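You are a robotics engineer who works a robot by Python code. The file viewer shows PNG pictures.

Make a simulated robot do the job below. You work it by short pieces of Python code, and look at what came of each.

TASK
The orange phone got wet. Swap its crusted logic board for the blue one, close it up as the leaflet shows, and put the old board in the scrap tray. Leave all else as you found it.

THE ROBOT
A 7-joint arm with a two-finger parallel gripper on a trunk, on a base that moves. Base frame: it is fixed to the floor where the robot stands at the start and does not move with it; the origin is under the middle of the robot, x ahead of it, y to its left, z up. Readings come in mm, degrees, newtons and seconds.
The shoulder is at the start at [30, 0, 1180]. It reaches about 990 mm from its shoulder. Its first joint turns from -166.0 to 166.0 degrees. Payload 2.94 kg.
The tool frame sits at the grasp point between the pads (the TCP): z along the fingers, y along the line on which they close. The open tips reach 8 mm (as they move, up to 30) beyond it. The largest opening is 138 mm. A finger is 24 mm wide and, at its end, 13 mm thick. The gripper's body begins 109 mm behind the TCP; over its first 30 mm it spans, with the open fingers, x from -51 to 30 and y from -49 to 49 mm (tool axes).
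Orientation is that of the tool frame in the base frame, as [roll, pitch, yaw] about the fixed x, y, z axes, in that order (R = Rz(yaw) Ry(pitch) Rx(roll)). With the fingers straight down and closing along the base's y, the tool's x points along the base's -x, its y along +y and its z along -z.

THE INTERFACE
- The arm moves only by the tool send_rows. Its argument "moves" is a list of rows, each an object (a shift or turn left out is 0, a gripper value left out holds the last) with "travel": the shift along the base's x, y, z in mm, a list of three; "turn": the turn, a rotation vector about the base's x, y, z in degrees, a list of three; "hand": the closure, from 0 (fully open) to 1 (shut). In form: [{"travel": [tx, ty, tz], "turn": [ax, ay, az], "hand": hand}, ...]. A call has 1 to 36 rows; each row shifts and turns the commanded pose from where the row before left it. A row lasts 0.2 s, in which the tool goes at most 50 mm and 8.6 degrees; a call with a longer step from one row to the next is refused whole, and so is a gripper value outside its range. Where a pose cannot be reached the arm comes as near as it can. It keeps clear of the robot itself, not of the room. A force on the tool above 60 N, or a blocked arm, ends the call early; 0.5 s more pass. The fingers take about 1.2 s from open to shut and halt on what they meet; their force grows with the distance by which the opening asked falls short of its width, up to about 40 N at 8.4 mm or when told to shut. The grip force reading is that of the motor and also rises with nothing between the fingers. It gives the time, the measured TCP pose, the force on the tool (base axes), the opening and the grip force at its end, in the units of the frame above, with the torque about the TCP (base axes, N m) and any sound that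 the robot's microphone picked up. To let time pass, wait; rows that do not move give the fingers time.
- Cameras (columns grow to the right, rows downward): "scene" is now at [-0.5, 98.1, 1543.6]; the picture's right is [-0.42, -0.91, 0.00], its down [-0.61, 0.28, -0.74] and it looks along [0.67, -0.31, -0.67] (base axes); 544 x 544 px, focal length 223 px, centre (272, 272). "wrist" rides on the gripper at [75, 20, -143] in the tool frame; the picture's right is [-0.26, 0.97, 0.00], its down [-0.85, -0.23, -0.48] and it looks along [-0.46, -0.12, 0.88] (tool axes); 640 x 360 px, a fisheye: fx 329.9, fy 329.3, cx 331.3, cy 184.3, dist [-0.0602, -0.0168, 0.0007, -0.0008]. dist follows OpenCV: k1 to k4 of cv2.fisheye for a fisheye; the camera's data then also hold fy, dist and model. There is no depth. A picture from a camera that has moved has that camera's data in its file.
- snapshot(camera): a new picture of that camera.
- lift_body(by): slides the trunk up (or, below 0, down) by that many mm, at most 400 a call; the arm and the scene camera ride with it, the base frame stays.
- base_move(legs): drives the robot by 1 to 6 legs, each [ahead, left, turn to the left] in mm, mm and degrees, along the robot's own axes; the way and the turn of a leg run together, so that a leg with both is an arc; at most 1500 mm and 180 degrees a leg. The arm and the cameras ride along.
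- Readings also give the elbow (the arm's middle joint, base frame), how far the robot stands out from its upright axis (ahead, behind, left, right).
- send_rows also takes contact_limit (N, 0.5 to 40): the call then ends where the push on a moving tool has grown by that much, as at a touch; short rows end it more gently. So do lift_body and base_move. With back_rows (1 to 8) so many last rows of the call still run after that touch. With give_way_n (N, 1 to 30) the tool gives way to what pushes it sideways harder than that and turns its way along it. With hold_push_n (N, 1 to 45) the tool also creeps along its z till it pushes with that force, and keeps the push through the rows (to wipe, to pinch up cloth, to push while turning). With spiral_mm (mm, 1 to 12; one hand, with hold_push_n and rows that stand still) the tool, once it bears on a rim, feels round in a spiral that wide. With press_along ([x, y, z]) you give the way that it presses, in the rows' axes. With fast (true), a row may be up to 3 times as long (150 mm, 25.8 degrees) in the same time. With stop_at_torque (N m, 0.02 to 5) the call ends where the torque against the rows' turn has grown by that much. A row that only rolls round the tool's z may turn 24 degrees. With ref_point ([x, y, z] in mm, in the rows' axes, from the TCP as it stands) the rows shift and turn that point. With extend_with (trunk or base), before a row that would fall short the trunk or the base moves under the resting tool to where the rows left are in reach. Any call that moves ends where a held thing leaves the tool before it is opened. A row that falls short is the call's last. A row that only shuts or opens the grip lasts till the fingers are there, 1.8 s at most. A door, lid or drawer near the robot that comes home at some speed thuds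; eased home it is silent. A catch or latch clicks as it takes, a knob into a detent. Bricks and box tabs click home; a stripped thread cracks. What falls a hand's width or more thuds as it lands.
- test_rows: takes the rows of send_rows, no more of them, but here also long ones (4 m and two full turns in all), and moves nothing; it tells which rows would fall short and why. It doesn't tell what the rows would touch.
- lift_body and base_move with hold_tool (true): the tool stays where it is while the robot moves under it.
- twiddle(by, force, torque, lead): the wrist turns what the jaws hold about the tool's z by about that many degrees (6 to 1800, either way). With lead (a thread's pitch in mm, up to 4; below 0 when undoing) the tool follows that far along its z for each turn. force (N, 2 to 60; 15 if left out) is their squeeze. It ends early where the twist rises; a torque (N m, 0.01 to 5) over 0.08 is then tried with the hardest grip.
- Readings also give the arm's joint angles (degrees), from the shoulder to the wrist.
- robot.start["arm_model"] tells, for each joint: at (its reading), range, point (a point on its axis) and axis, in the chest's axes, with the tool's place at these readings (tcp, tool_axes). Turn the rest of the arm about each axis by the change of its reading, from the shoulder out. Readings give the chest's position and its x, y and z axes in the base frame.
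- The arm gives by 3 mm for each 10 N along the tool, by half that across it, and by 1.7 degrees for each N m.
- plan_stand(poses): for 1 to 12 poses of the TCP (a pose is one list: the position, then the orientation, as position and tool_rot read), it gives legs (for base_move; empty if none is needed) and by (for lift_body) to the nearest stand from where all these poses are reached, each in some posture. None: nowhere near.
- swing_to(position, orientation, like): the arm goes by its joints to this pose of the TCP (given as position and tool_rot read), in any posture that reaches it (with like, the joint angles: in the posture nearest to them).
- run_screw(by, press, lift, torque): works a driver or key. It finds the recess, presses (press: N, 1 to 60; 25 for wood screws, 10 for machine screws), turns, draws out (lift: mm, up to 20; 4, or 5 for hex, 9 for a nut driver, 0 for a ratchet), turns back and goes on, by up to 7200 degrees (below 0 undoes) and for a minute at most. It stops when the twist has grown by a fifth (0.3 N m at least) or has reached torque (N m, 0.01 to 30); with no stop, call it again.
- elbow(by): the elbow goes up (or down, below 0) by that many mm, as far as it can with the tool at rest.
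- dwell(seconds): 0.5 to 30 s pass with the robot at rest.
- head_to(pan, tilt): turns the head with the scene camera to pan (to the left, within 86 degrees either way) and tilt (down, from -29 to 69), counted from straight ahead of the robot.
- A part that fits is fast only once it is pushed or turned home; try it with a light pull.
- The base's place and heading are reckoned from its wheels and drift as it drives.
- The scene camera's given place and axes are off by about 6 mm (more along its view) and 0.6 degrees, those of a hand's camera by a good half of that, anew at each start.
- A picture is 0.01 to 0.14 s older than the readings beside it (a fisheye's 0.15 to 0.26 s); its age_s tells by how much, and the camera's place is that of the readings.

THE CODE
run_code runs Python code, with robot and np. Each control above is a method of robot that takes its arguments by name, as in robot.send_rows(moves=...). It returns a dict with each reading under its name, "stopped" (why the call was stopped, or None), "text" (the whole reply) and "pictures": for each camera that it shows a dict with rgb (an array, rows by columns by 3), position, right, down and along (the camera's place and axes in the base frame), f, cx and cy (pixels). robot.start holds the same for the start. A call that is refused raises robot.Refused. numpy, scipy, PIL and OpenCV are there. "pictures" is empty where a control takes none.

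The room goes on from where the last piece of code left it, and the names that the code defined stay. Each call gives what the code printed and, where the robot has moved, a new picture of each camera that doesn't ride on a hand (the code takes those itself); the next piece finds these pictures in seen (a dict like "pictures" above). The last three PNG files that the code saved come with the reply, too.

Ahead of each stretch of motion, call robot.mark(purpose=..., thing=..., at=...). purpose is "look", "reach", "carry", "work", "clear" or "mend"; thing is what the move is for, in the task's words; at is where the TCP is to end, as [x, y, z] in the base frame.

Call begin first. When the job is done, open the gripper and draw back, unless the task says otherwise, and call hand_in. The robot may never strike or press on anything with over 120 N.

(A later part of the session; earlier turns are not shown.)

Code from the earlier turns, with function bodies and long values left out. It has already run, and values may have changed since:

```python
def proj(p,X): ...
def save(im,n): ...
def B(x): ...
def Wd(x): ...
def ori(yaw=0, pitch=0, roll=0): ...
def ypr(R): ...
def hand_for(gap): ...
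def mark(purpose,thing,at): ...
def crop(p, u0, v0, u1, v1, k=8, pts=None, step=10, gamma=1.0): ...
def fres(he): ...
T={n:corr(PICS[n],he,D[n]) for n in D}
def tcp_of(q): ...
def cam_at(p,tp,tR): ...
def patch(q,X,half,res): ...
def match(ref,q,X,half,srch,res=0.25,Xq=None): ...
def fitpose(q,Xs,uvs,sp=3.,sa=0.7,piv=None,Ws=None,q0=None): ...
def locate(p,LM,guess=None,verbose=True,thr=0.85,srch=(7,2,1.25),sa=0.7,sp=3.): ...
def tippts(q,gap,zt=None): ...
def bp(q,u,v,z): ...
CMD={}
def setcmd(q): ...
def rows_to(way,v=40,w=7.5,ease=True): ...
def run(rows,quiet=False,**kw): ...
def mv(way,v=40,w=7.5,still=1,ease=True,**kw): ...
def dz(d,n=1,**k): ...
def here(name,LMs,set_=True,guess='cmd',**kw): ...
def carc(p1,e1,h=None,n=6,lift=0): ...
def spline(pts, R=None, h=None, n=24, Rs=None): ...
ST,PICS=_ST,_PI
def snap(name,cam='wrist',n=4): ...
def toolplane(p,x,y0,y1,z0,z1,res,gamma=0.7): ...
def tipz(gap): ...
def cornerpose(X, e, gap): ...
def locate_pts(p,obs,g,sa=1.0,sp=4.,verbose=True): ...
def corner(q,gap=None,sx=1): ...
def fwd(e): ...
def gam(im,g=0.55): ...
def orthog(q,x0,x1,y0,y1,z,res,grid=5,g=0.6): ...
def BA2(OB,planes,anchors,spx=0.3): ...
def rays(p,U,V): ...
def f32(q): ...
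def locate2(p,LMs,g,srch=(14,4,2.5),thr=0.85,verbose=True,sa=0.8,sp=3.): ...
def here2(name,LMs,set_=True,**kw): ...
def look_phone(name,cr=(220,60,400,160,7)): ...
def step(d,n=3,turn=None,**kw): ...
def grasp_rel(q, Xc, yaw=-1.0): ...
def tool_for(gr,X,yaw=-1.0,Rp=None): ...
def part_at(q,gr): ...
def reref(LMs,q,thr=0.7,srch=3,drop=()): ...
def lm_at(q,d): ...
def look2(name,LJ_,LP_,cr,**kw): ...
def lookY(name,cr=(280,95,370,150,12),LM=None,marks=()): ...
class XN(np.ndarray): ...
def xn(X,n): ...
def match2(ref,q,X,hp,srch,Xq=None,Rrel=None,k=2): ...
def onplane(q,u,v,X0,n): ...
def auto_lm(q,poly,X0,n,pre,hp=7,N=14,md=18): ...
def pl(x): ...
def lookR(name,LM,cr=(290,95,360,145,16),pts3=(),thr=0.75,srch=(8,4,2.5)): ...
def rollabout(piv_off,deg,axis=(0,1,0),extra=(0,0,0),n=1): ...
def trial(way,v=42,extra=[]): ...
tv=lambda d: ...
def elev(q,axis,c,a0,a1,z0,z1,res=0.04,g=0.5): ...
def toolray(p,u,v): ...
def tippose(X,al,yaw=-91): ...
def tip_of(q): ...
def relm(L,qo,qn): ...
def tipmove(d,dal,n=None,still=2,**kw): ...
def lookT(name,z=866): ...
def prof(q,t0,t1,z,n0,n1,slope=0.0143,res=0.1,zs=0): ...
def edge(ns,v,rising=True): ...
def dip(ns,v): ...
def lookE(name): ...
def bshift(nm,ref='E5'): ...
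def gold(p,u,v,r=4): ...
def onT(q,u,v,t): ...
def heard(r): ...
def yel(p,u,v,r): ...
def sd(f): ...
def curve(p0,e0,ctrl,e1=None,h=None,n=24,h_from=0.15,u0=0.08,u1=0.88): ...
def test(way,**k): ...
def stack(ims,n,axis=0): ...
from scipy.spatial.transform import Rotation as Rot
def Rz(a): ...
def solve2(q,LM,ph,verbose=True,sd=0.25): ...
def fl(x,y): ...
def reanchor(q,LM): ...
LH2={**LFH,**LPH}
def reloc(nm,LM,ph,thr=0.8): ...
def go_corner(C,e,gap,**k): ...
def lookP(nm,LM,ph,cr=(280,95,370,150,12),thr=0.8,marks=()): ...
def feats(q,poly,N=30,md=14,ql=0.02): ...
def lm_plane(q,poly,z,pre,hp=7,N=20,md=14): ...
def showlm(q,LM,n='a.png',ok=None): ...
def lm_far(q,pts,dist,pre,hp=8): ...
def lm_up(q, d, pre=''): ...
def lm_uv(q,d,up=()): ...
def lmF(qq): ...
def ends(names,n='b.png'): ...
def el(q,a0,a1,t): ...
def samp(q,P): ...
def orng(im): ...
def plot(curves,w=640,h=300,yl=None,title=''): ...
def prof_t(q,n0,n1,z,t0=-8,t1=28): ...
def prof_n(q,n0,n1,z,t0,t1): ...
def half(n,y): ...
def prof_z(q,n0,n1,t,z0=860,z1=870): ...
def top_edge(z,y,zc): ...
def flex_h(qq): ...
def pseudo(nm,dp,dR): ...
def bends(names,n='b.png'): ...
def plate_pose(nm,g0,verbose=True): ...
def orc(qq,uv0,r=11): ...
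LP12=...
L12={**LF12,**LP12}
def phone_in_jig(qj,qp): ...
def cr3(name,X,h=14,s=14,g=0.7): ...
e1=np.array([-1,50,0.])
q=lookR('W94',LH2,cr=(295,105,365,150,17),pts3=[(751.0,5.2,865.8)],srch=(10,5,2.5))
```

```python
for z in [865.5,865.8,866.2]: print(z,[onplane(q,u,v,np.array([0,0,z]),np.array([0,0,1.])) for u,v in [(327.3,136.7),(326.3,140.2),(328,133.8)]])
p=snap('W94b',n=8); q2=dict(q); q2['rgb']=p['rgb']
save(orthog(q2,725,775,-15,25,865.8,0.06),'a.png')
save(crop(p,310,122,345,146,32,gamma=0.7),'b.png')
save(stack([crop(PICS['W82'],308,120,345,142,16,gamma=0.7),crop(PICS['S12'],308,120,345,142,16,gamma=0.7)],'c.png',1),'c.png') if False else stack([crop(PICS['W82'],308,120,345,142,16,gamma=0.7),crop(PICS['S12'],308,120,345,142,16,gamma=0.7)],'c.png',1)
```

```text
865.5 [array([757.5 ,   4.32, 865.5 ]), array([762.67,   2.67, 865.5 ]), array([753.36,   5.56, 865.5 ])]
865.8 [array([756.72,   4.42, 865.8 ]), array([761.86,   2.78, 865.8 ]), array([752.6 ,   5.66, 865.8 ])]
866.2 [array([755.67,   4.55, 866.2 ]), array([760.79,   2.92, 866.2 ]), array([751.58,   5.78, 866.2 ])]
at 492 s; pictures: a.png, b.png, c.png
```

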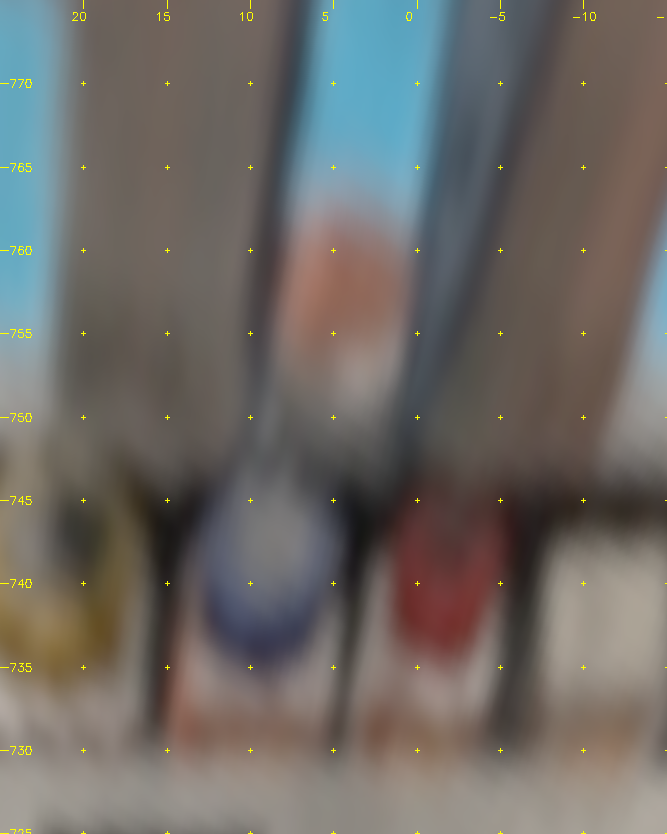

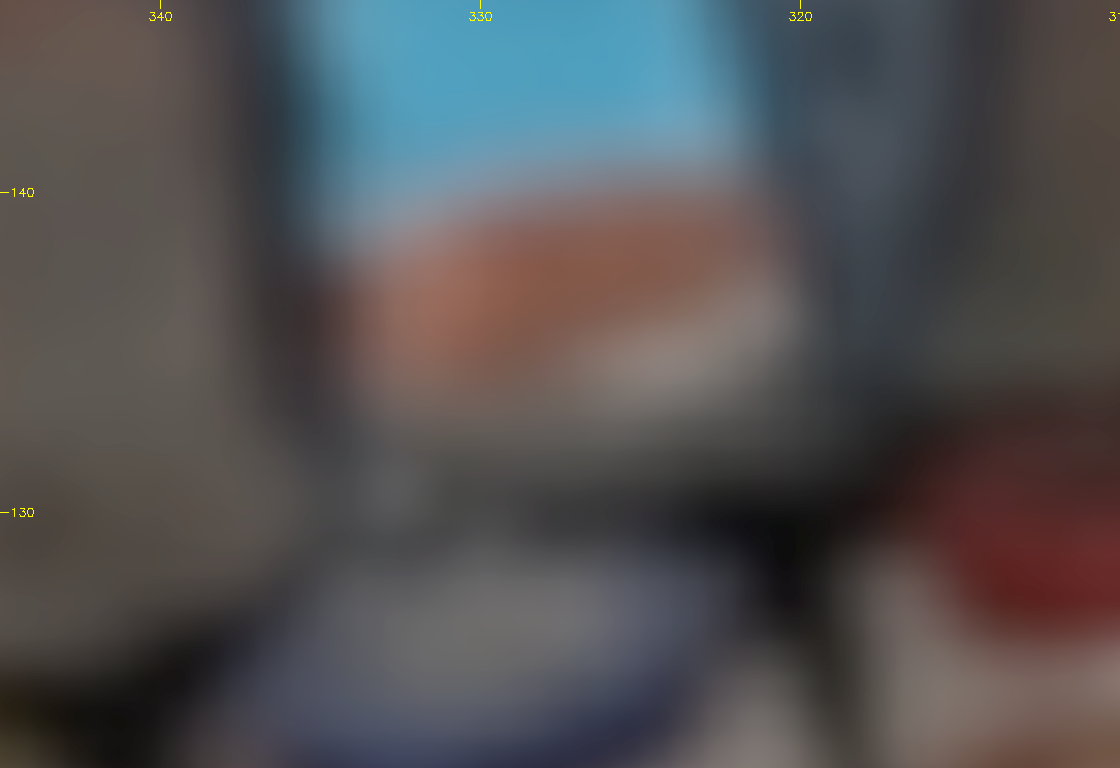

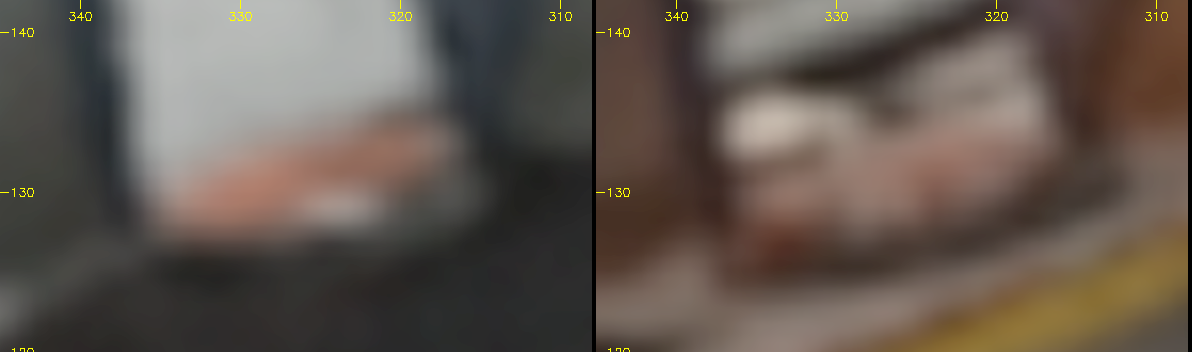

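```python
setcmd(q)
d=cornerpose([759.1,4.4,865.2],e1,18)-CMD['p']; print(d)
rows=[dict(tv([0,0,1.2]),hand=hand_for(18)),tv([0,-0.3,0.6]),tv([d[0]*0.3,(d[1]+0.3)*0.5,0.3]),tv([d[0]*0.4,(d[1]+0.3)*0.5,0]),tv([d[0]*0.3,0,d[2]-2.1]),{},{}]
r=run(rows)
q=lookR('W95',LH2,cr=(295,105,365,150,17),pts3=[(756.7,4.4,865.8)],srch=(10,5,2.5))
```

```text
[ 8.09 -1.07  2.12]
t 493.1 p [745.39   5.82 895.8 ] ypr [-0.9 49.2 -0.3] F [-0.13  0.48  0.8 ] M [0.03 0.01 0.02] gap 17.5 grip 0.0 stop None
    ['mean force: [-0.19, -0.14, 0.14]', "joints allow a turn about the tool's z of: [280.0, -270.0]"]
    cmd [743.95   4.66 893.58] [-1.29 50.1  -0.06] est [743.44   3.97 895.07]
true [743.49   5.07 894.33] [-1.27 50.04 -0.08] corner [758.64   4.69 865.97] | -read [-1.9  -0.75 -1.47] | n 19 med 0.17 bad [] sd [0.18 0.29 0.21]
at 493 s; pictures: scene, b.png
```

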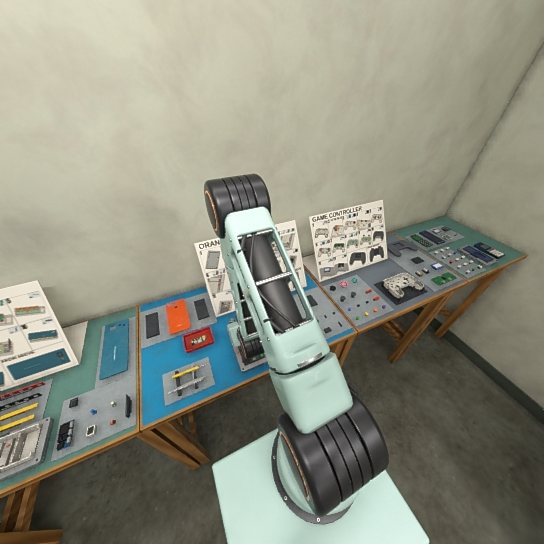

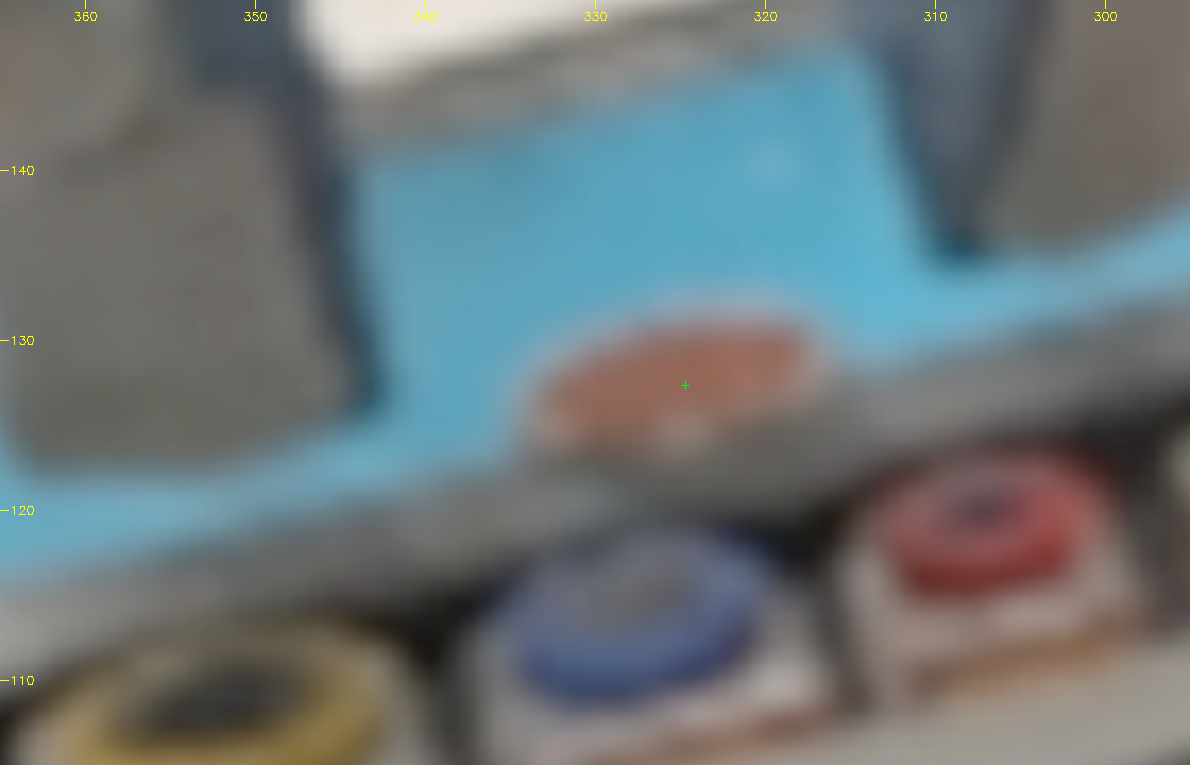

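```python
p=snap('W95b',n=8); q2=dict(q); q2['rgb']=p['rgb']
a=orthog(q2,735,770,-10,20,865.8,0.06); b=orthog(q2,735,770,-10,20,863.65,0.06)
stack([a,b],'a.png',1)
def oblob(q,rgb,u0,u1,v0,v1):
    sub=rgb[v0:v1,u0:u1].astype(float); w=np.clip(sub[...,0]-sub[...,1]-5,0,35)
    yy,xx=np.mgrid[v0:v1,u0:u1]; return (w*xx).sum()/w.sum(),(w*yy).sum()/w.sum()
u,v=oblob(q,p['rgb'],313,337,123,135); print(u,v)
for z in [865.4,865.8,866.2]: print(z,onplane(q,u,v,np.array([0,0,z]),np.array([0,0,1.])))
# thickness of sensor from the rest pictures
for nm,bx in [('W79',(310,335,115,129)),('W80',(312,337,122,137)),('W81',(313,338,125,138)),('S16',(308,334,108,121))]:
    u,v=oblob(T[nm],PICS[nm]['rgb'],*bx); print(nm,round(u,2),round(v,2),[onplane(T[nm],u,v,np.array([0,0,z]),np.array([0,0,1.]))[:2] for z in (861.5,862,862.5,863)])
```

```text
325.0204498977505 127.24171779141105
865.4 [757.65   4.46 865.4 ]
865.8 [756.69   4.57 865.8 ]
866.2 [755.74   4.69 866.2 ]
W79 323.01 121.41 [array([ 712.86, -129.66]), array([ 711.77, -128.09]), array([ 710.68, -126.53]), array([ 709.59, -124.97])]
W80 326.76 128.17 [array([ 712.86, -129.71]), array([ 711.65, -127.97]), array([ 710.45, -126.22]), array([ 709.24, -124.48])]
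W81 326.44 130.59 [array([ 712.94, -129.51]), array([ 711.71, -127.71]), array([ 710.47, -125.91]), array([ 709.24, -124.12])]
S16 322.14 113.96 [array([ 712.77, -129.62]), array([ 711.76, -128.16]), array([ 710.75, -126.7 ]), array([ 709.74, -125.23])]
at 493 s; pictures: a.png
```

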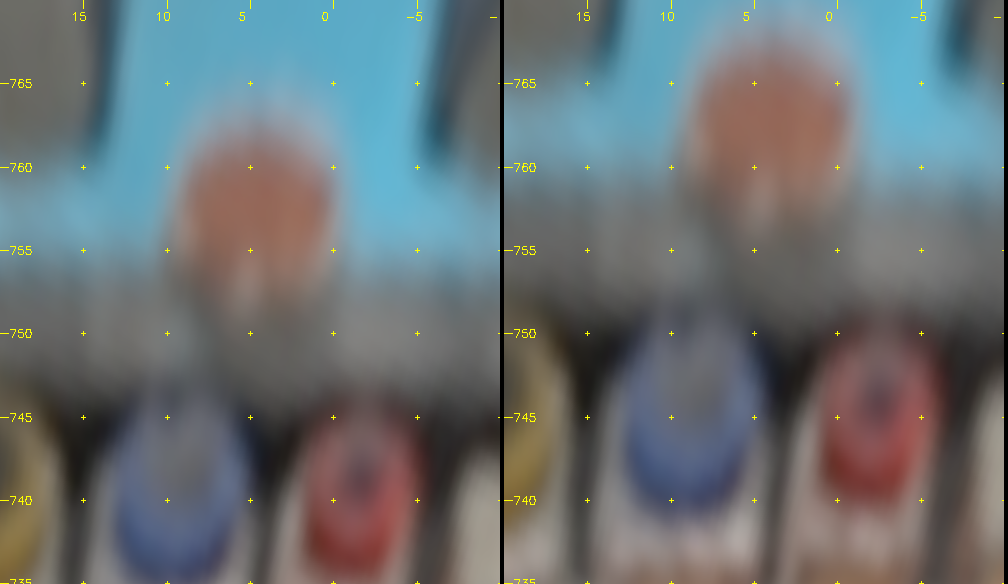

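```python
setcmd(q)
d=np.array([759.3,4.5,863.3])-corner(q,17.5); print(d)
r=run([tv(d/3) for _ in range(3)]+[{},{},{}],contact_limit=2.5)
q=lookR('W96',LH2,cr=(295,105,365,150,17),pts3=[(756.7,4.5,865.8)],srch=(10,5,2.5))
```

```text
[ 0.66 -0.19 -2.67]
t 494.5 p [746.99   5.61 893.3 ] ypr [-0.9 49.2 -0.3] F [ 0.   -0.41  0.  ] M [ 0.   -0.01  0.01] gap 17.5 grip 0.0 stop None
    ['mean force: [-0.09, -0.25, 0.04]', "joints allow a turn about the tool's z of: [280.0, -270.0]"]
    cmd [744.15   4.88 891.65] [-1.27 50.04 -0.08] est [745.09   4.86 891.83]
true [744.46   4.49 892.02] [-1.27 50.   -0.08] corner [759.59   4.12 863.66] | -read [-2.53 -1.12 -1.28] | n 18 med 0.14 bad ['lh13'] sd [0.18 0.28 0.2 ]
at 495 s; pictures: scene, b.png
```

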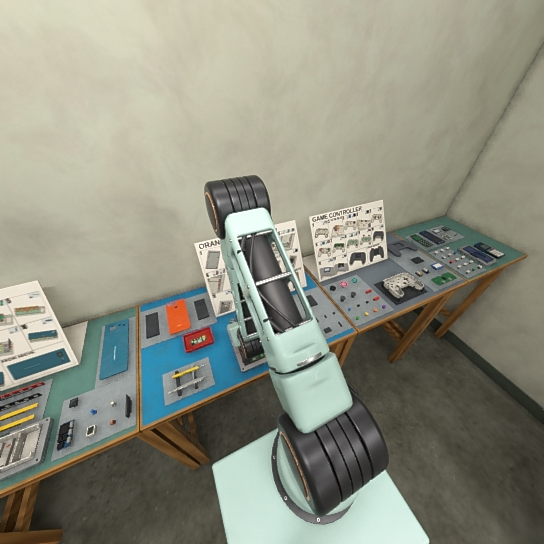

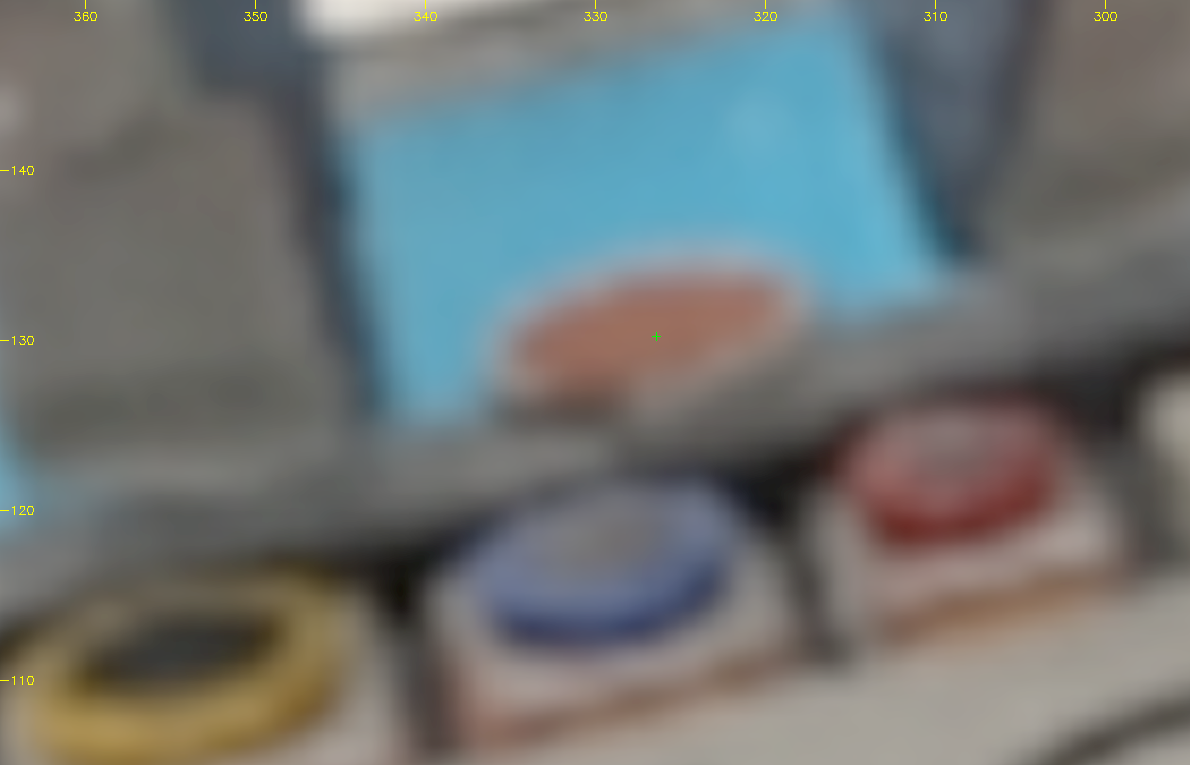

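```python
r=run([tv([-0.15,0.1,-0.35]) for _ in range(2)]+[{},{},{}],contact_limit=2.5)
q=lookR('W97',LH2,cr=(295,105,365,150,17),pts3=[(756.7,4.5,865.8)],srch=(10,5,2.5))
```

```text
t 495.5 p [746.87   5.68 893.1 ] ypr [-0.9 49.2 -0.3] F [ 0.47 -0.6   0.6 ] M [ 0.   -0.01  0.02] gap 17.5 grip 0.0 stop stopped in row 2: the force on the tool changed by as much as was asked; the commanded pose now lies on the row's line, as far along as the tool got
    ["joints allow a turn about the tool's z of: [280.0, -270.0]", "stopped in row 2: the force on the tool changed by as much as was asked; the commanded pose now lies on the row's line, as far along as the tool got"]
    cmd [744.97   4.94 891.63] [-1.27 50.04 -0.08] est [744.97   4.94 891.63]
true [744.38   4.51 891.78] [-1.31 50.03 -0.04] corner [759.52   4.15 863.42] | -read [-2.49 -1.17 -1.32] | n 18 med 0.14 bad ['lh13'] sd [0.18 0.29 0.2 ]
at 495 s; pictures: scene, b.png
```

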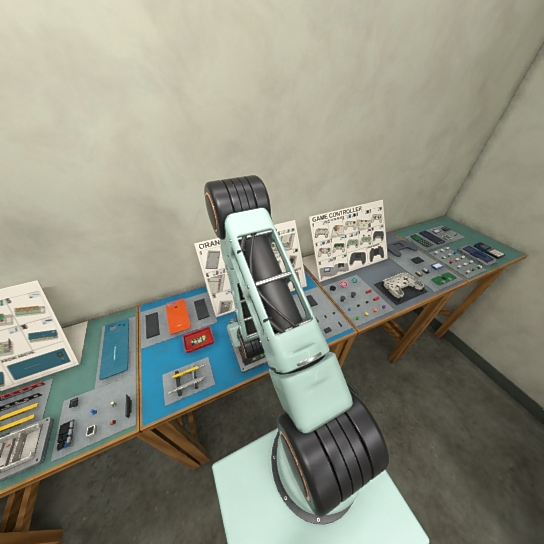

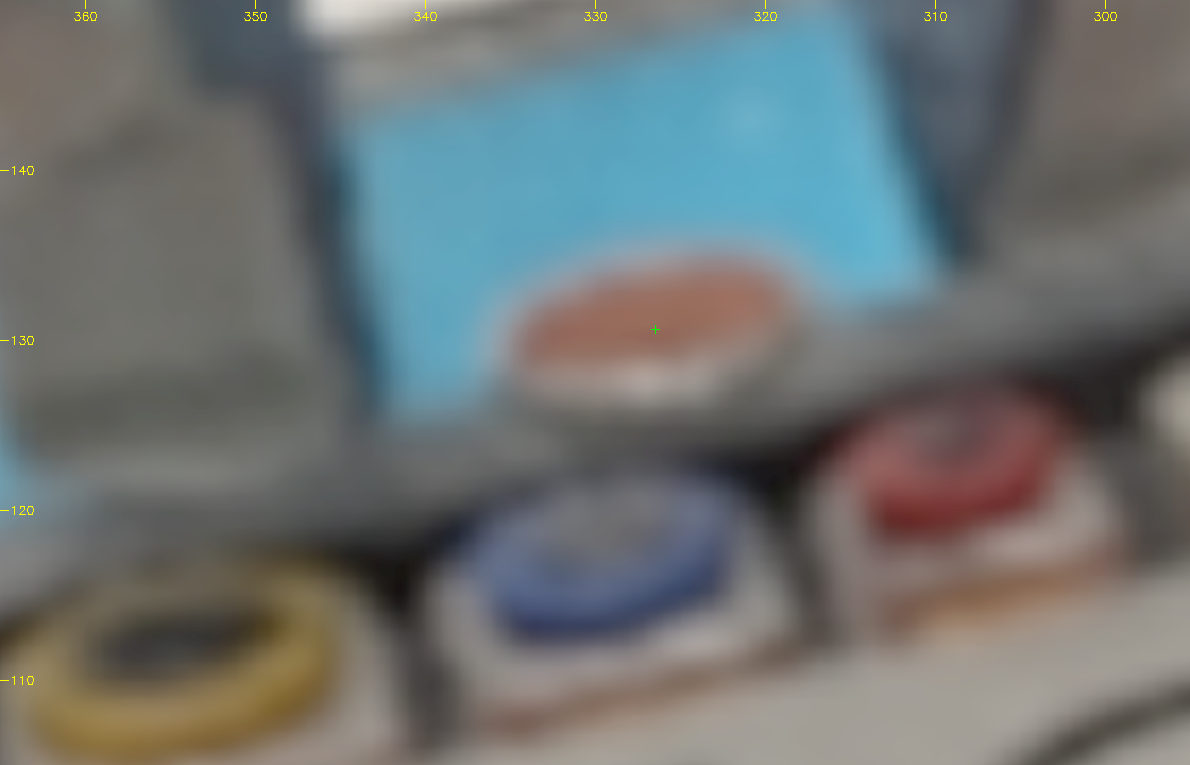

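```python
r=run([{'hand':hand_for(14.3)},{'hand':hand_for(11.2)},{'hand':hand_for(8.1)},{},{}])
q=lookR('W98',LH2,cr=(295,105,365,150,17),pts3=[(756.7,4.5,865.8)],srch=(10,5,2.5))
```

```text
t 496.6 p [746.84   5.78 893.  ] ypr [-0.9 49.2 -0.3] F [0.04 0.63 0.2 ] M [0.   0.02 0.  ] gap 11.0 grip 16.9 stop None
    ['mean force: [0.09, -0.1, 0.14]', "joints allow a turn about the tool's z of: [280.0, -270.0]"]
    cmd [744.97   4.94 891.63] [-1.27 50.04 -0.08] est [744.95   5.03 891.53]
true [744.53   4.26 891.53] [-1.3  50.11 -0.03] corner [759.37   3.91 863.49] | -read [-2.31 -1.51 -1.47] | n 19 med 0.17 bad ['lh13'] sd [0.16 0.24 0.16]
at 497 s; pictures: scene, b.png
```

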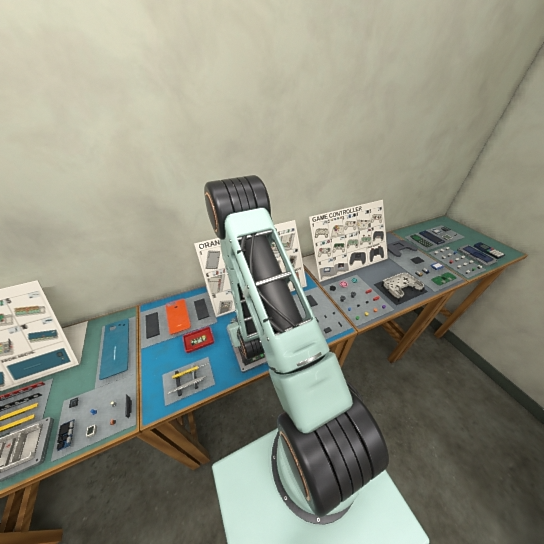

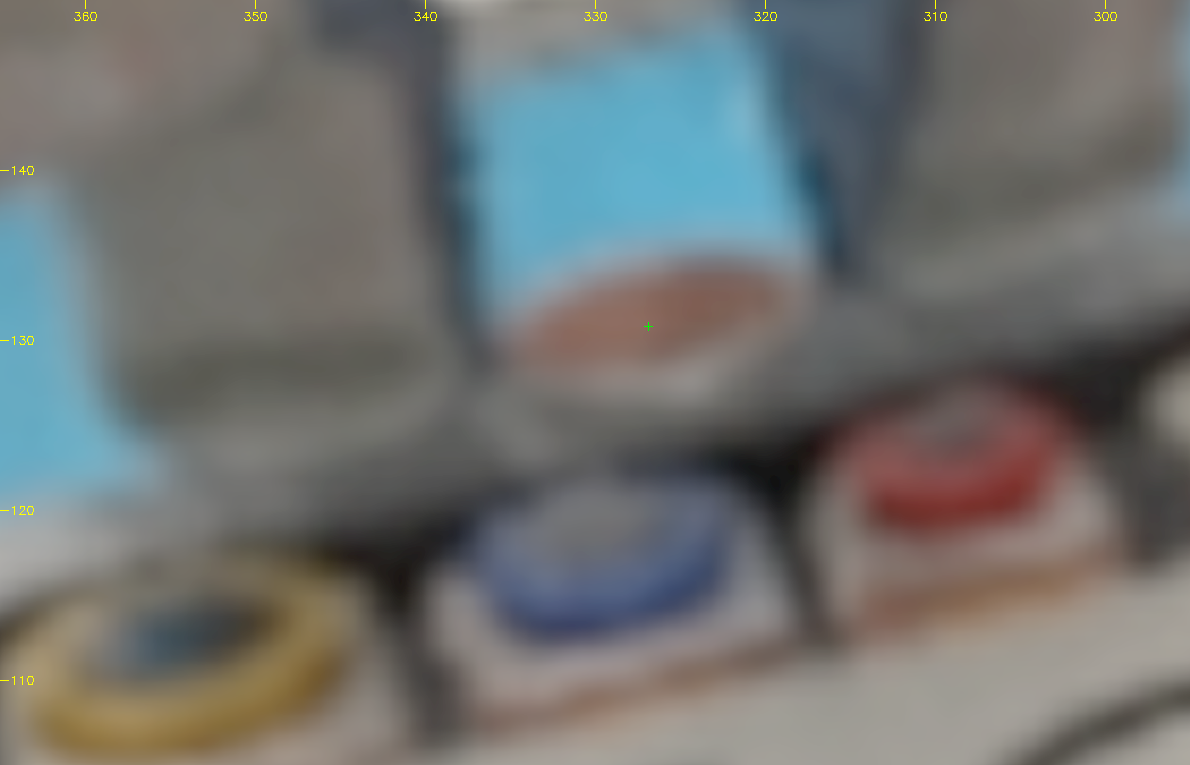

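```python
from scipy.ndimage import map_coordinates
def prof(q,rgb,pts):
    uv=np.array([proj(q,Wd(np.array(x,float))) for x in pts]); f=rgb.astype(float)
    return np.stack([map_coordinates(f[...,c],[uv[:,1],uv[:,0]],order=3) for c in range(3)],1)
for nm,rgbn,tc in [('W90','W90b',5.0),('W91','W91',5.2),('W92','W92',5.1),('W93','W93',5.1)]:
    ns=np.arange(750,766,0.1); P=np.mean([prof(T[nm],PICS[rgbn]['rgb'],[(n,tc+dt,865.8) for n in ns]) for dt in (-1,0,1)],0)
    s=P[:,0]-P[:,2]; hi=s[:25].max(); lo=s[-20:].mean(); k=np.argmax((s<(hi+lo)/2)&(ns>752))
    P2=np.mean([prof(T[nm],PICS[rgbn]['rgb'],[(n,tc+dt,863.65) for n in np.arange(754,768,0.1)]) for dt in (-8.0,-7.5,7.5,8)],0)
    s2=P2[:,0]-P2[:,2]; k2=np.argmax(s2<(s2[:15].mean()+s2[-15:].mean())/2)
    c=B(T[nm]['position']); print(nm,'far edge',ns[k],'rim edge',754+0.1*k2,'cot',(756-c[0])/(c[2]-865.8))
# ring as seen now
for nm in ['W90','W95','W98']:
    q_=T[nm]; best=None
    for cn in np.arange(711,716,0.1):
        for ct in np.arange(-4,0.5,0.1):
            th=np.linspace(0,2*np.pi,24,endpoint=False)
            best=best
    pts=lambda c,rr:[(c[0]+rr*np.cos(a),c[1]+rr*np.sin(a),866.6) for a in np.linspace(0,2*np.pi,36,endpoint=False)]
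    from scipy.optimize import minimize
    f=lambda x: prof(q_,PICS[nm]['rgb'],pts(x[:2],x[2])).mean()
    o_=minimize(f,[713,-2.2,6.7],method='Nelder-Mead',options=dict(xatol=0.02,fatol=0.01,initial_simplex=np.array([[713,-2.2,6.7],[713.5,-2.2,6.7],[713,-1.7,6.7],[713,-2.2,7.1]])))
    print(nm,'ring',o_.x)
for nm in ['W88','S13','W83']:
    q_=T[nm]
    f=lambda x: prof(q_,PICS[nm]['rgb'],pts(x[:2],x[2])).mean()
    o_=minimize(f,[713.8,-1.2,6.7],method='Nelder-Mead',options=dict(xatol=0.02,fatol=0.01,initial_simplex=np.array([[713.8,-1.2,6.7],[714.3,-1.2,6.7],[713.8,-.7,6.7],[713.8,-1.2,7.1]])))
    print(nm,'ring',o_.x)
```

```text
W90 far edge 756.4000000000015 rim edge 760.2 cot 1.9781470816983766
W91 far edge 756.8000000000015 rim edge 760.1 cot 2.3403680001882896
W92 far edge 756.8000000000015 rim edge 759.5 cot 2.564845675260232
W93 far edge 756.9000000000016 rim edge 759.9 cot 2.5972821174156766
W90 ring [712.68  -2.27   6.66]
W95 ring [712.86  -2.15   6.68]
W98 ring [712.83  -2.33   6.66]
W88 ring [714.24  -2.05   6.53]
S13 ring [713.93  -1.44   6.48]
W83 ring [685.52   6.21  11.71]
at 497 s; pictures: none, as the robot has not moved
```

```python
setcmd(q)
GS=dict(c=corner(q,11.0),R=q['true_R'].copy()); eG=np.array(ypr(q['true_R']))
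CT=np.array([715.4,-2.75,866.45])
mark('carry','sensor',cornerpose(CT,eG,11.0))
p0=CMD['p'].copy(); tgt=cornerpose(CT+[0,0,4.0],eG,11.0)
way=[(p0+[0,0,6],ori(*eG),None)]+curve(p0+[0,0,6],eG,[p0+[0,0,16],tgt+[4,0,14],tgt],eG,n=16)
rows=rows_to(way,v=8); P=p0.copy()
for x in rows:
    P=P+B(np.array(x['travel'])); print(np.round(P-p0+GS['c'],1),end=' ')
```

```text
[759.4   3.9 867.1] [757.1   3.5 873.4] [750.8   2.5 876.6] [744.    1.4 878.3] [737.    0.3 879. ] [730.   -0.8 878.8] [723.1  -1.8 877.3] [717.2  -2.6 873.5] [715.4  -2.8 870.4]
at 497 s; pictures: none, as the robot has not moved
```

```python
r=mv(way,v=8,still=2)
q=lookR('W99',LH2,cr=(295,105,365,150,17),pts3=[(712.8,-2.25,866.6)],srch=(10,5,2.5))
```

```text
t 498.3 p [714.1   -0.21 906.2 ] ypr [-0.9 49.2 -0.3] F [-0.15  0.99  0.  ] M [ 0.03 -0.    0.  ] gap 11.0 grip 16.7 stop None
    ['out of reach, approached as far as the arm can: row 7 (row 7: joint 4 at its end (1 is at the shoulder); short by 3.0 mm and 0.0 degrees)', "joints allow a turn about the tool's z of: [280.0, -270.0]"]
    cmd [700.56  -2.4  898.5 ] [-1.3  50.11 -0.03] est [711.79  -1.72 904.73]
true [715.15   0.31 906.84] [-1.35 49.99 -0.07] corner [729.93  -0.07 878.76] | -read [1.05 0.52 0.64] | n 23 med 0.19 bad [] sd [0.17 0.19 0.18]
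at 498 s; pictures: scene, b.png
```

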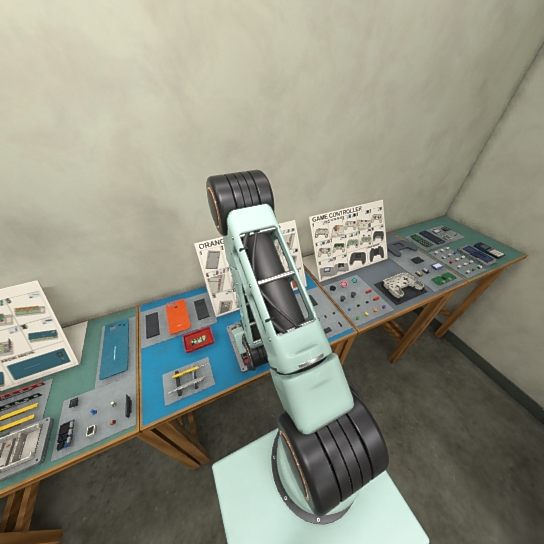

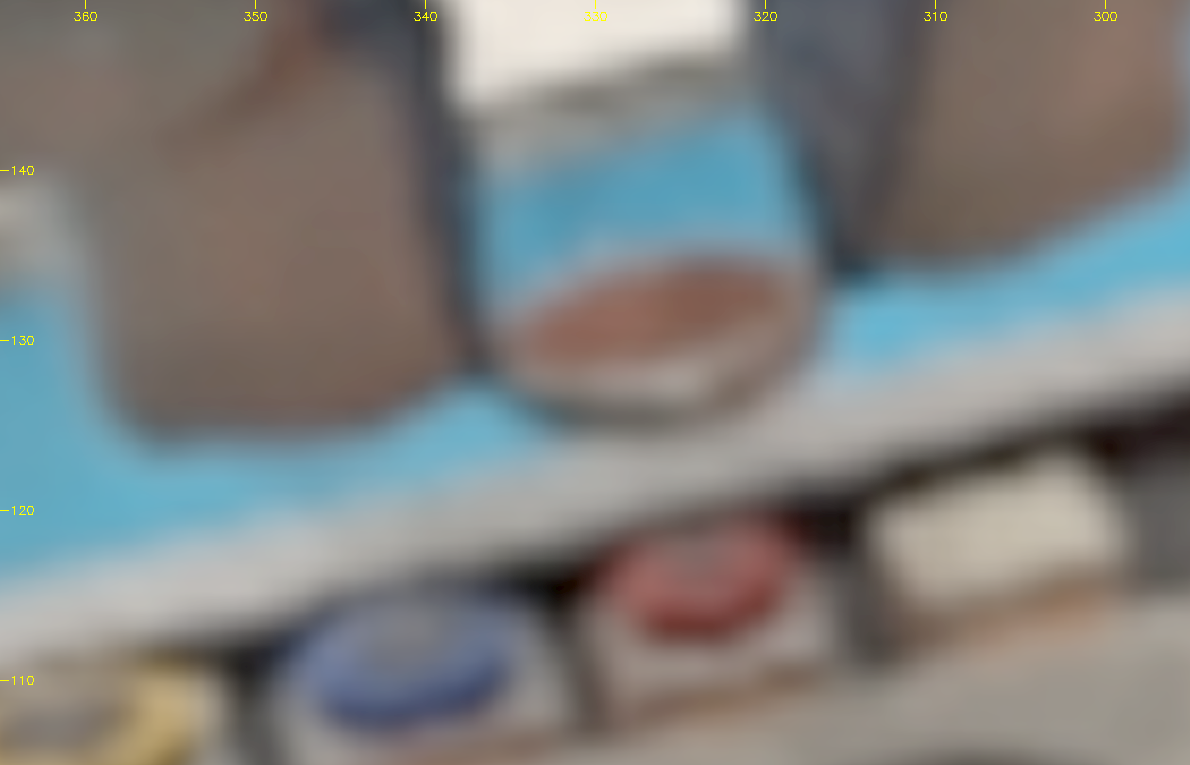

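```python
print(r['text'])
p=snap('W99b',n=10)
q98=dict(T['W98']); q98['rgb']=p['rgb']
a=orthog(q98,742,772,-8,17,863.65,0.05); b=orthog(q98,742,772,-8,17,865.75,0.05)
stack([a,b],'a.png',1)
for ax in [0]:
    ns=np.arange(744,760,0.1); P=np.mean([prof(q98,p['rgb'],[(n,4.4+dt,863.65) for n in ns]) for dt in (-0.7,0,0.7)],0)
    print([(round(n,1),int(x)) for n,x in zip(ns[::5],P.mean(1)[::5])])
for yw in (-15,-22,-30):
    e=np.array([yw,50.1,0]); t_=cornerpose([715.4,-2.75,866.0],e,11.0)
    setcmd(q); way=curve(CMD['p'],ypr(CMD['R']),[t_+[3,0,12],t_],e,n=12); test(way,v=8)
```

```text
time_s: 498.3
position: [691.3, -179.0, 906.2]
tool_rot: [-179.7, 49.2, 164.6]
wrist_force: [0.1, 1.0, 0.0]
moment: [0.03, -0.01, 0.0]
finger_gap: 11.0
gripper_force: 16.7
joint angles: [0.2, 50.8, 0.8, 146.7, 1.6, -66.7, -0.4]
elbow: [562.5, -146.0, 1427.8]
out of reach, approached as far as the arm can: row 7 (row 7: joint 4 at its end (1 is at the shoulder); short by 3.0 mm and 0.0 degrees)
joints allow a turn about the tool's z of: [280.0, -270.0]
trunk travel left (down, up): [-448.0, 6.0]
robot x, y, heading: [243.8, -55.5, -14.7]
stands out: [493.0, 283.0, 283.0, 283.0]
chest position: [242.6, -59.2, 1227.0]
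chest axes: [[0.9674, -0.2533, 0.0], [0.2533, 0.9674, 0.0], [0.0, 0.0, 1.0]]
head pan, tilt: [-24.9, 42.4]
[(np.float64(744.0), 50), (np.float64(744.5), 46), (np.float64(745.0), 44), (np.float64(745.5), 46), (np.float64(746.0), 53), (np.float64(746.5), 65), (np.float64(747.0), 80), (np.float64(747.5), 95), (np.float64(748.0), 109), (np.float64(748.5), 119), (np.float64(749.0), 126), (np.float64(749.5), 129), (np.float64(750.0), 129), (np.float64(750.5), 126), (np.float64(751.0), 120), (np.float64(751.5), 113), (np.float64(752.0), 103), (np.float64(752.5), 93), (np.float64(753.0), 83), (np.float64(753.5), 75), (np.float64(754.0), 72), (np.float64(754.5), 73), (np.float64(755.0), 80), (np.float64(755.5), 89), (np.float64(756.0), 99), (np.float64(756.5), 107), (np.float64(757.0), 112), (np.float64(757.5), 112), (np.float64(758.0), 108), (np.float64(758.5), 101), (np.float64(759.0), 92), (np.float64(759.5), 84)]
4 every row is in reach
5 every row is in reach
6 every row is in reach
at 498 s; pictures: scene, a.png
```

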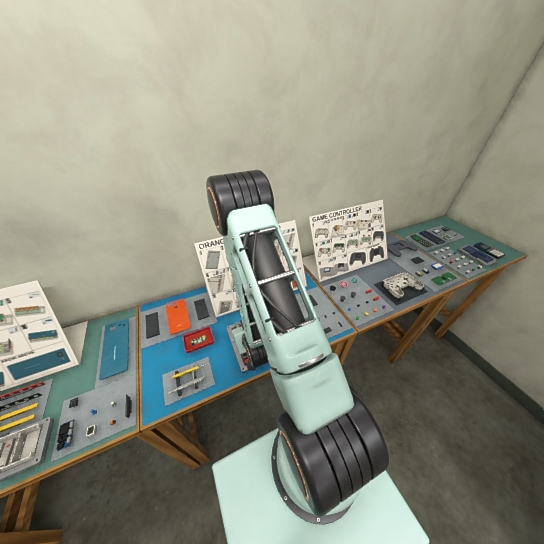

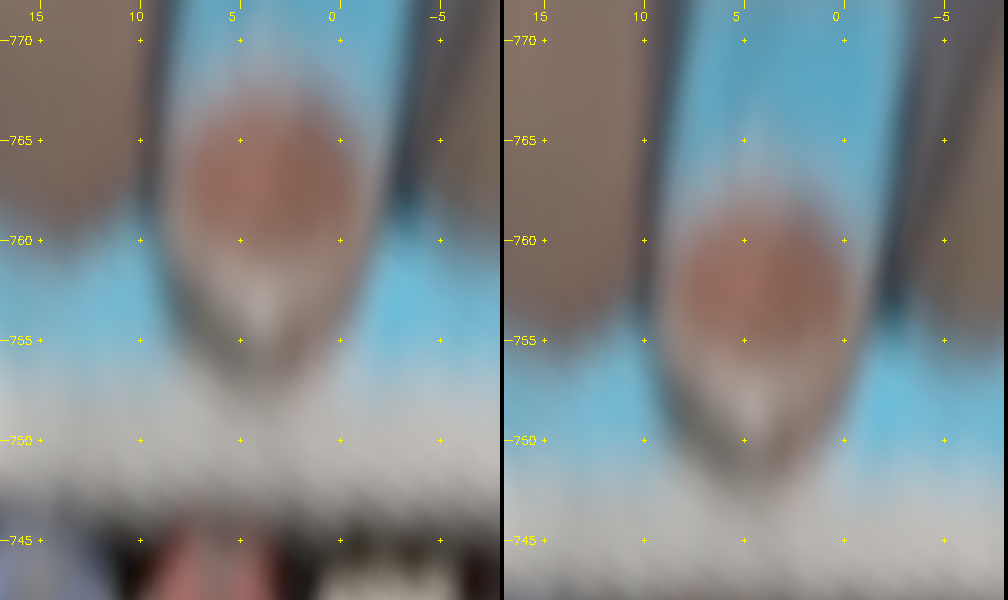

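```python
setcmd(q)
eP=np.array([-30,50.1,0.0])
t_=cornerpose([714.6+1.5,-3.3,871.5],eP,11.0)
way=curve(CMD['p'],ypr(CMD['R']),[CMD['p']+[-4,3,2],t_+[2,0,6],t_],eP,n=16,u0=0.0)
test(way,v=6)
r=mv(way,v=6,still=2)
o=lookP('W100',L12,LP12,cr=(295,100,365,145,17),marks=[(713.85,-1.2,866.6)])
```

```text
6 every row is in reach
t 500.2 p [699.99   4.82 900.2 ] ypr [-29.5  49.3  -0.5] F [-0.15  0.99 -0.3 ] M [ 0.    0.   -0.04] gap 7.1 grip 0.0 stop stopped in row 8: the held thing left the tool; the commanded pose is now the measured one
    ['mean force: [0.01, -0.93, -0.31]', "joints allow a turn about the tool's z of: [250.0, -330.0]", 'stopped in row 8: the held thing left the tool; the commanded pose is now the measured one']
    cmd [701.04   5.34 900.84] [-30.38  49.92   0.29] est [701.04   5.34 900.84]
phone-frame TCP [700.38   5.17 899.11] [-29.43  49.92  -0.78] corner [712.81  -2.29 871.23] shift [-0.33  0.19 -0.05] n 36 nph 10 med 0.18 big [('sNR', np.float64(0.5)), ('gFL', np.float64(0.7)), ('gNL', np.float64(0.7)), ('g5', np.float64(0.8)), ('spk', np.float64(0.6)), ('spk2', np.float64(0.9)), ('sim', np.float64(0.6)), ('bt1', np.float64(0.8)), ('bt2', np.float64(0.7)), ('pat', np.float64(1.0)), ('fc', np.float64(0.9))]
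at 500 s; pictures: scene, b.png
```

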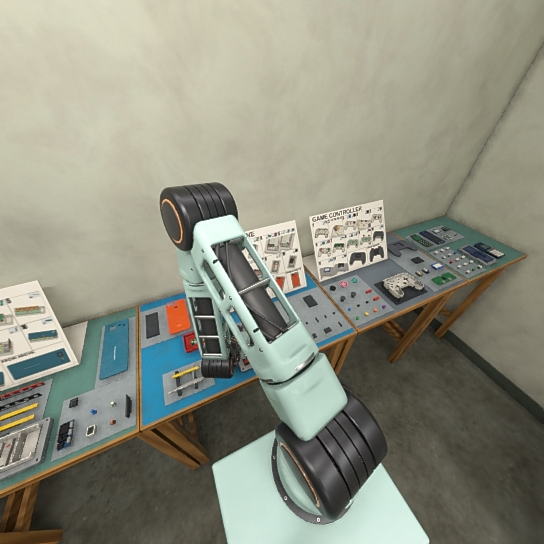

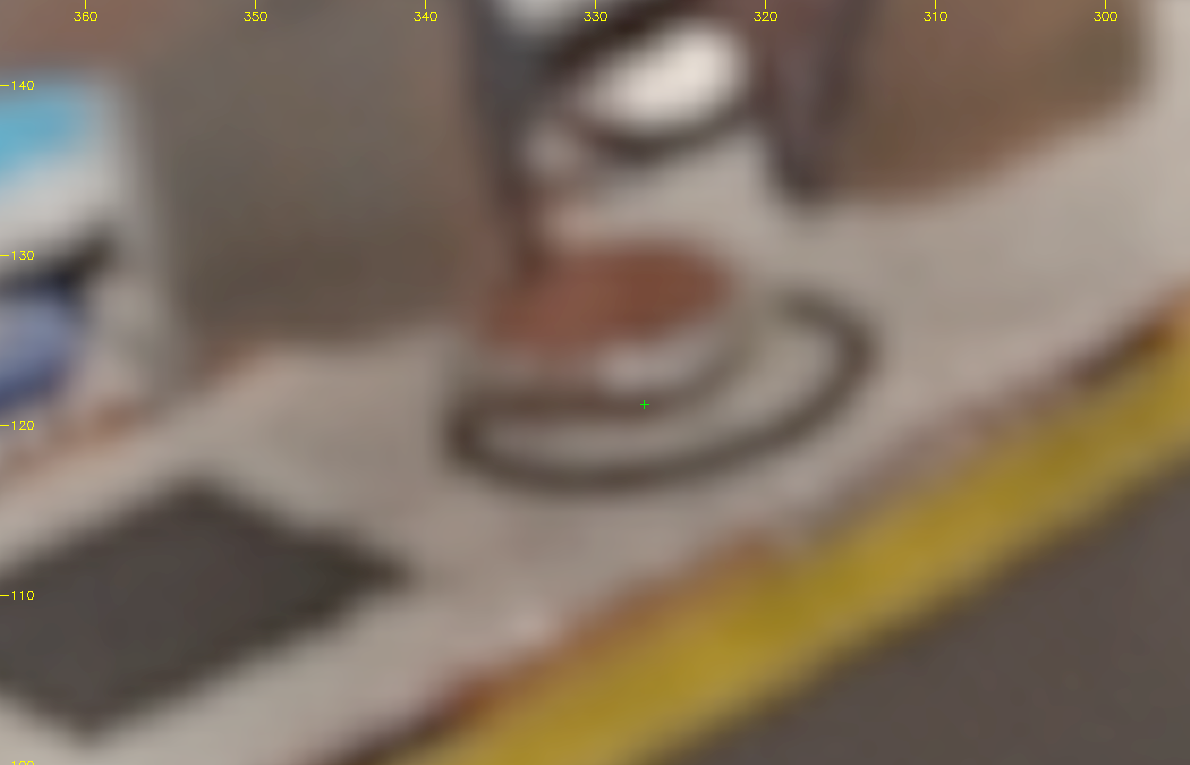

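```python
print(r['text'])
p=snap('W100b',n=10); o2=dict(o); o2['rgb']=p['rgb']
a=orthog(o2,700,732,-15,15,866.6,0.06); b=orthog(o2,700,732,-15,15,868.7,0.06)
stack([a,b],'a.png',1)
u,v=oblob(o,p['rgb'],320,339,123,132); print(u,v,[onplane(o,u,v,np.array([0,0,z]),np.array([0,0,1.])) for z in (868.7,869.2)])
o9=dict(T['S9']); o9['rgb']=PICS['S9']['rgb']
a=orthog(o9,700,732,-15,15,866.6,0.06); b=orthog(o9,700,732,-15,15,868.7,0.06)
stack([a,b],'c.png',1)
save(crop(p,308,110,345,137,30,gamma=0.7),'b.png')
```

```text
time_s: 500.2
position: [678.9, -170.6, 900.2]
tool_rot: [-179.5, 49.3, 136.0]
wrist_force: [0.1, 1.0, -0.3]
mean force: [0.01, -0.93, -0.31]
moment: [0.0, 0.0, -0.04]
finger_gap: 7.1
gripper_force: 0.0
joint angles: [-11.1, 52.2, 11.5, 140.4, 47.1, -64.0, 3.0]
elbow: [575.5, -78.4, 1423.0]
joints allow a turn about the tool's z of: [250.0, -330.0]
trunk travel left (down, up): [-448.0, 6.0]
robot x, y, heading: [243.8, -55.5, -14.7]
stands out: [485.0, 283.0, 283.0, 283.0]
chest position: [242.5, -59.2, 1227.0]
chest axes: [[0.9674, -0.2533, 0.0], [0.2533, 0.9674, 0.0], [0.0, 0.0, 1.0]]
head pan, tilt: [-24.9, 42.4]
stopped in row 8: the held thing left the tool; the commanded pose is now the measured one
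329.536017529444 127.30265680635442 [array([717.79,  -3.2 , 868.7 ]), array([716.81,  -2.51, 869.2 ])]
at 500 s; pictures: a.png, c.png, b.png
```

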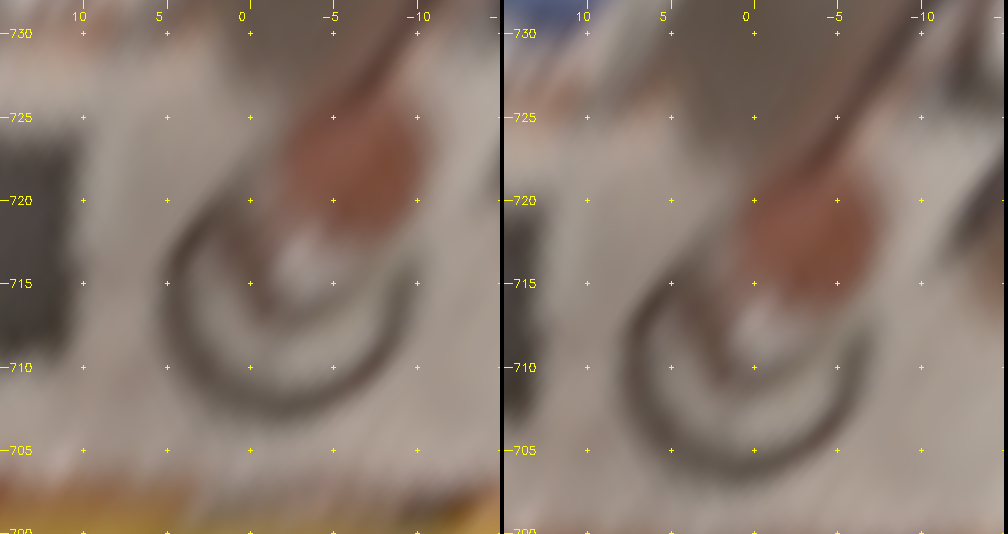

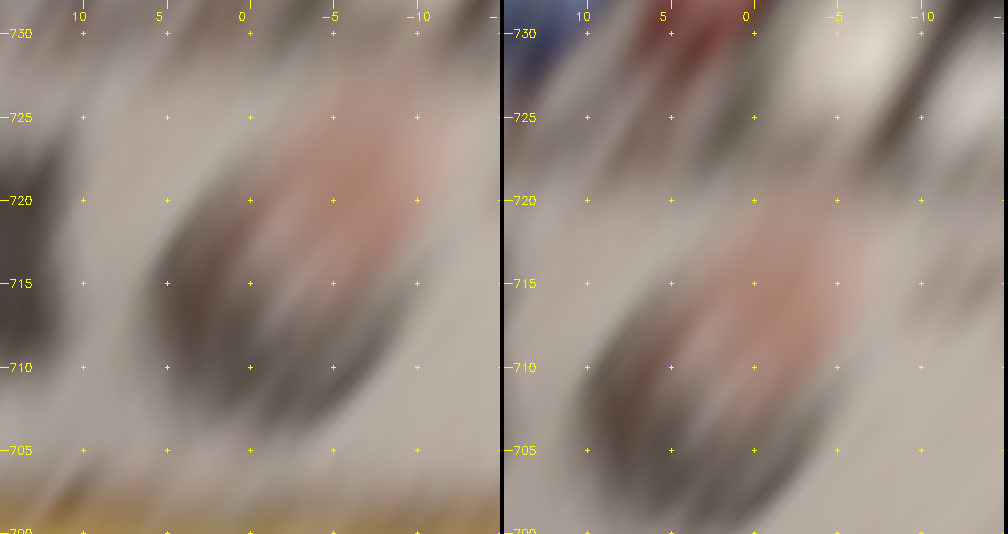

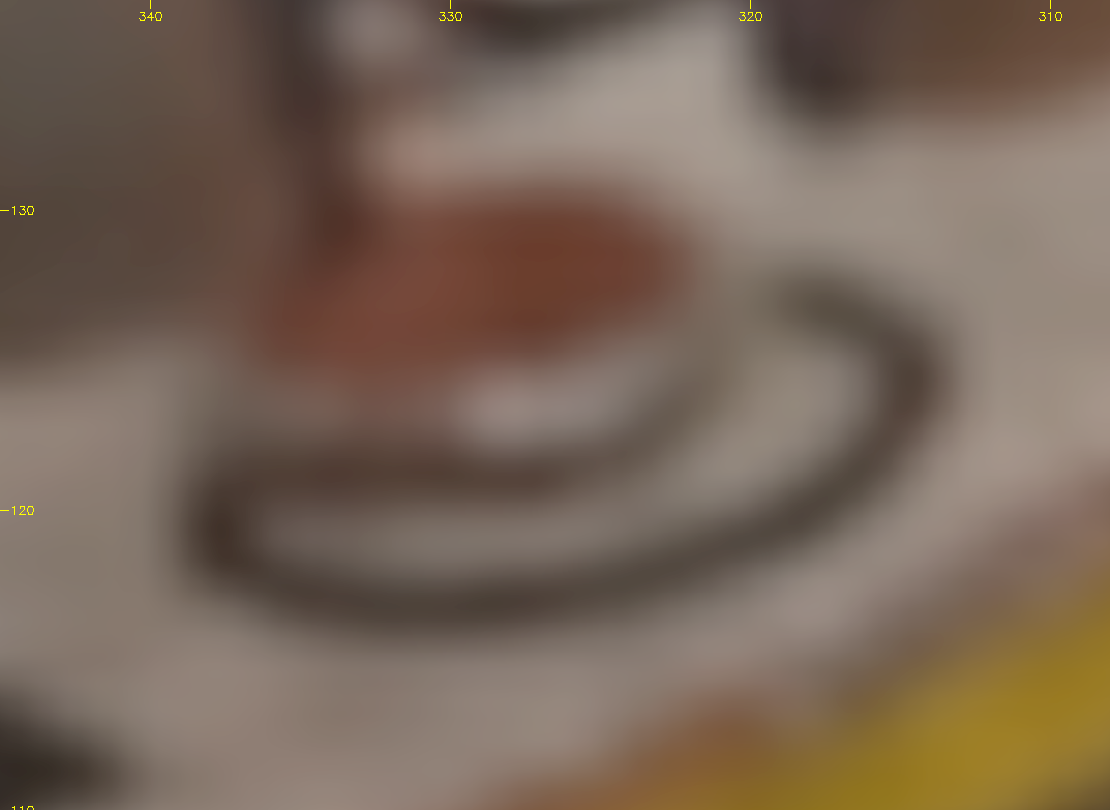

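```python
setcmd(o)
eS=np.array([-30,60,0.]); hS=np.array([np.cos(np.radians(30)),-np.sin(np.radians(30)),0]); lS=np.array([0.5,0.866,0])
S0=np.array([717.6,-3.35,0])
Cg=S0+1.4*hS+[0,0,866.9]
mark('mend','sensor',cornerpose(Cg,eS,17.5))
t_=cornerpose(Cg+[0,0,3.5],eS,17.5)
way=curve(CMD['p'],ypr(CMD['R']),[CMD['p']+[0,0,3],t_+[0,0,4],t_],eS,h=hand_for(17.8),n=12,u0=0.0,h_from=0.0)
rows=rows_to(way,v=3,w=3); P=CMD['p'].copy(); Rr=CMD['R'].copy()
for x in rows:
    P=P+B(np.array(x['travel'])); Rr=Rot.from_rotvec(B(np.array(x['turn'])),degrees=True).as_matrix()@Rr; print(np.round(P+Rr@np.array([12,0,tipz(17.5)]),1),x.get('hand'))
```

```text
[714.   -2.9 872. ] 0.8710144927536232
[715.6  -3.3 873.2] 0.8710144927536232
[717.2  -3.7 873. ] 0.8710144927536232
[718.6  -4.  871.7] 0.8710144927536232
[718.8  -4.  870.4] 0.8710144927536232
at 500 s; pictures: none, as the robot has not moved
```

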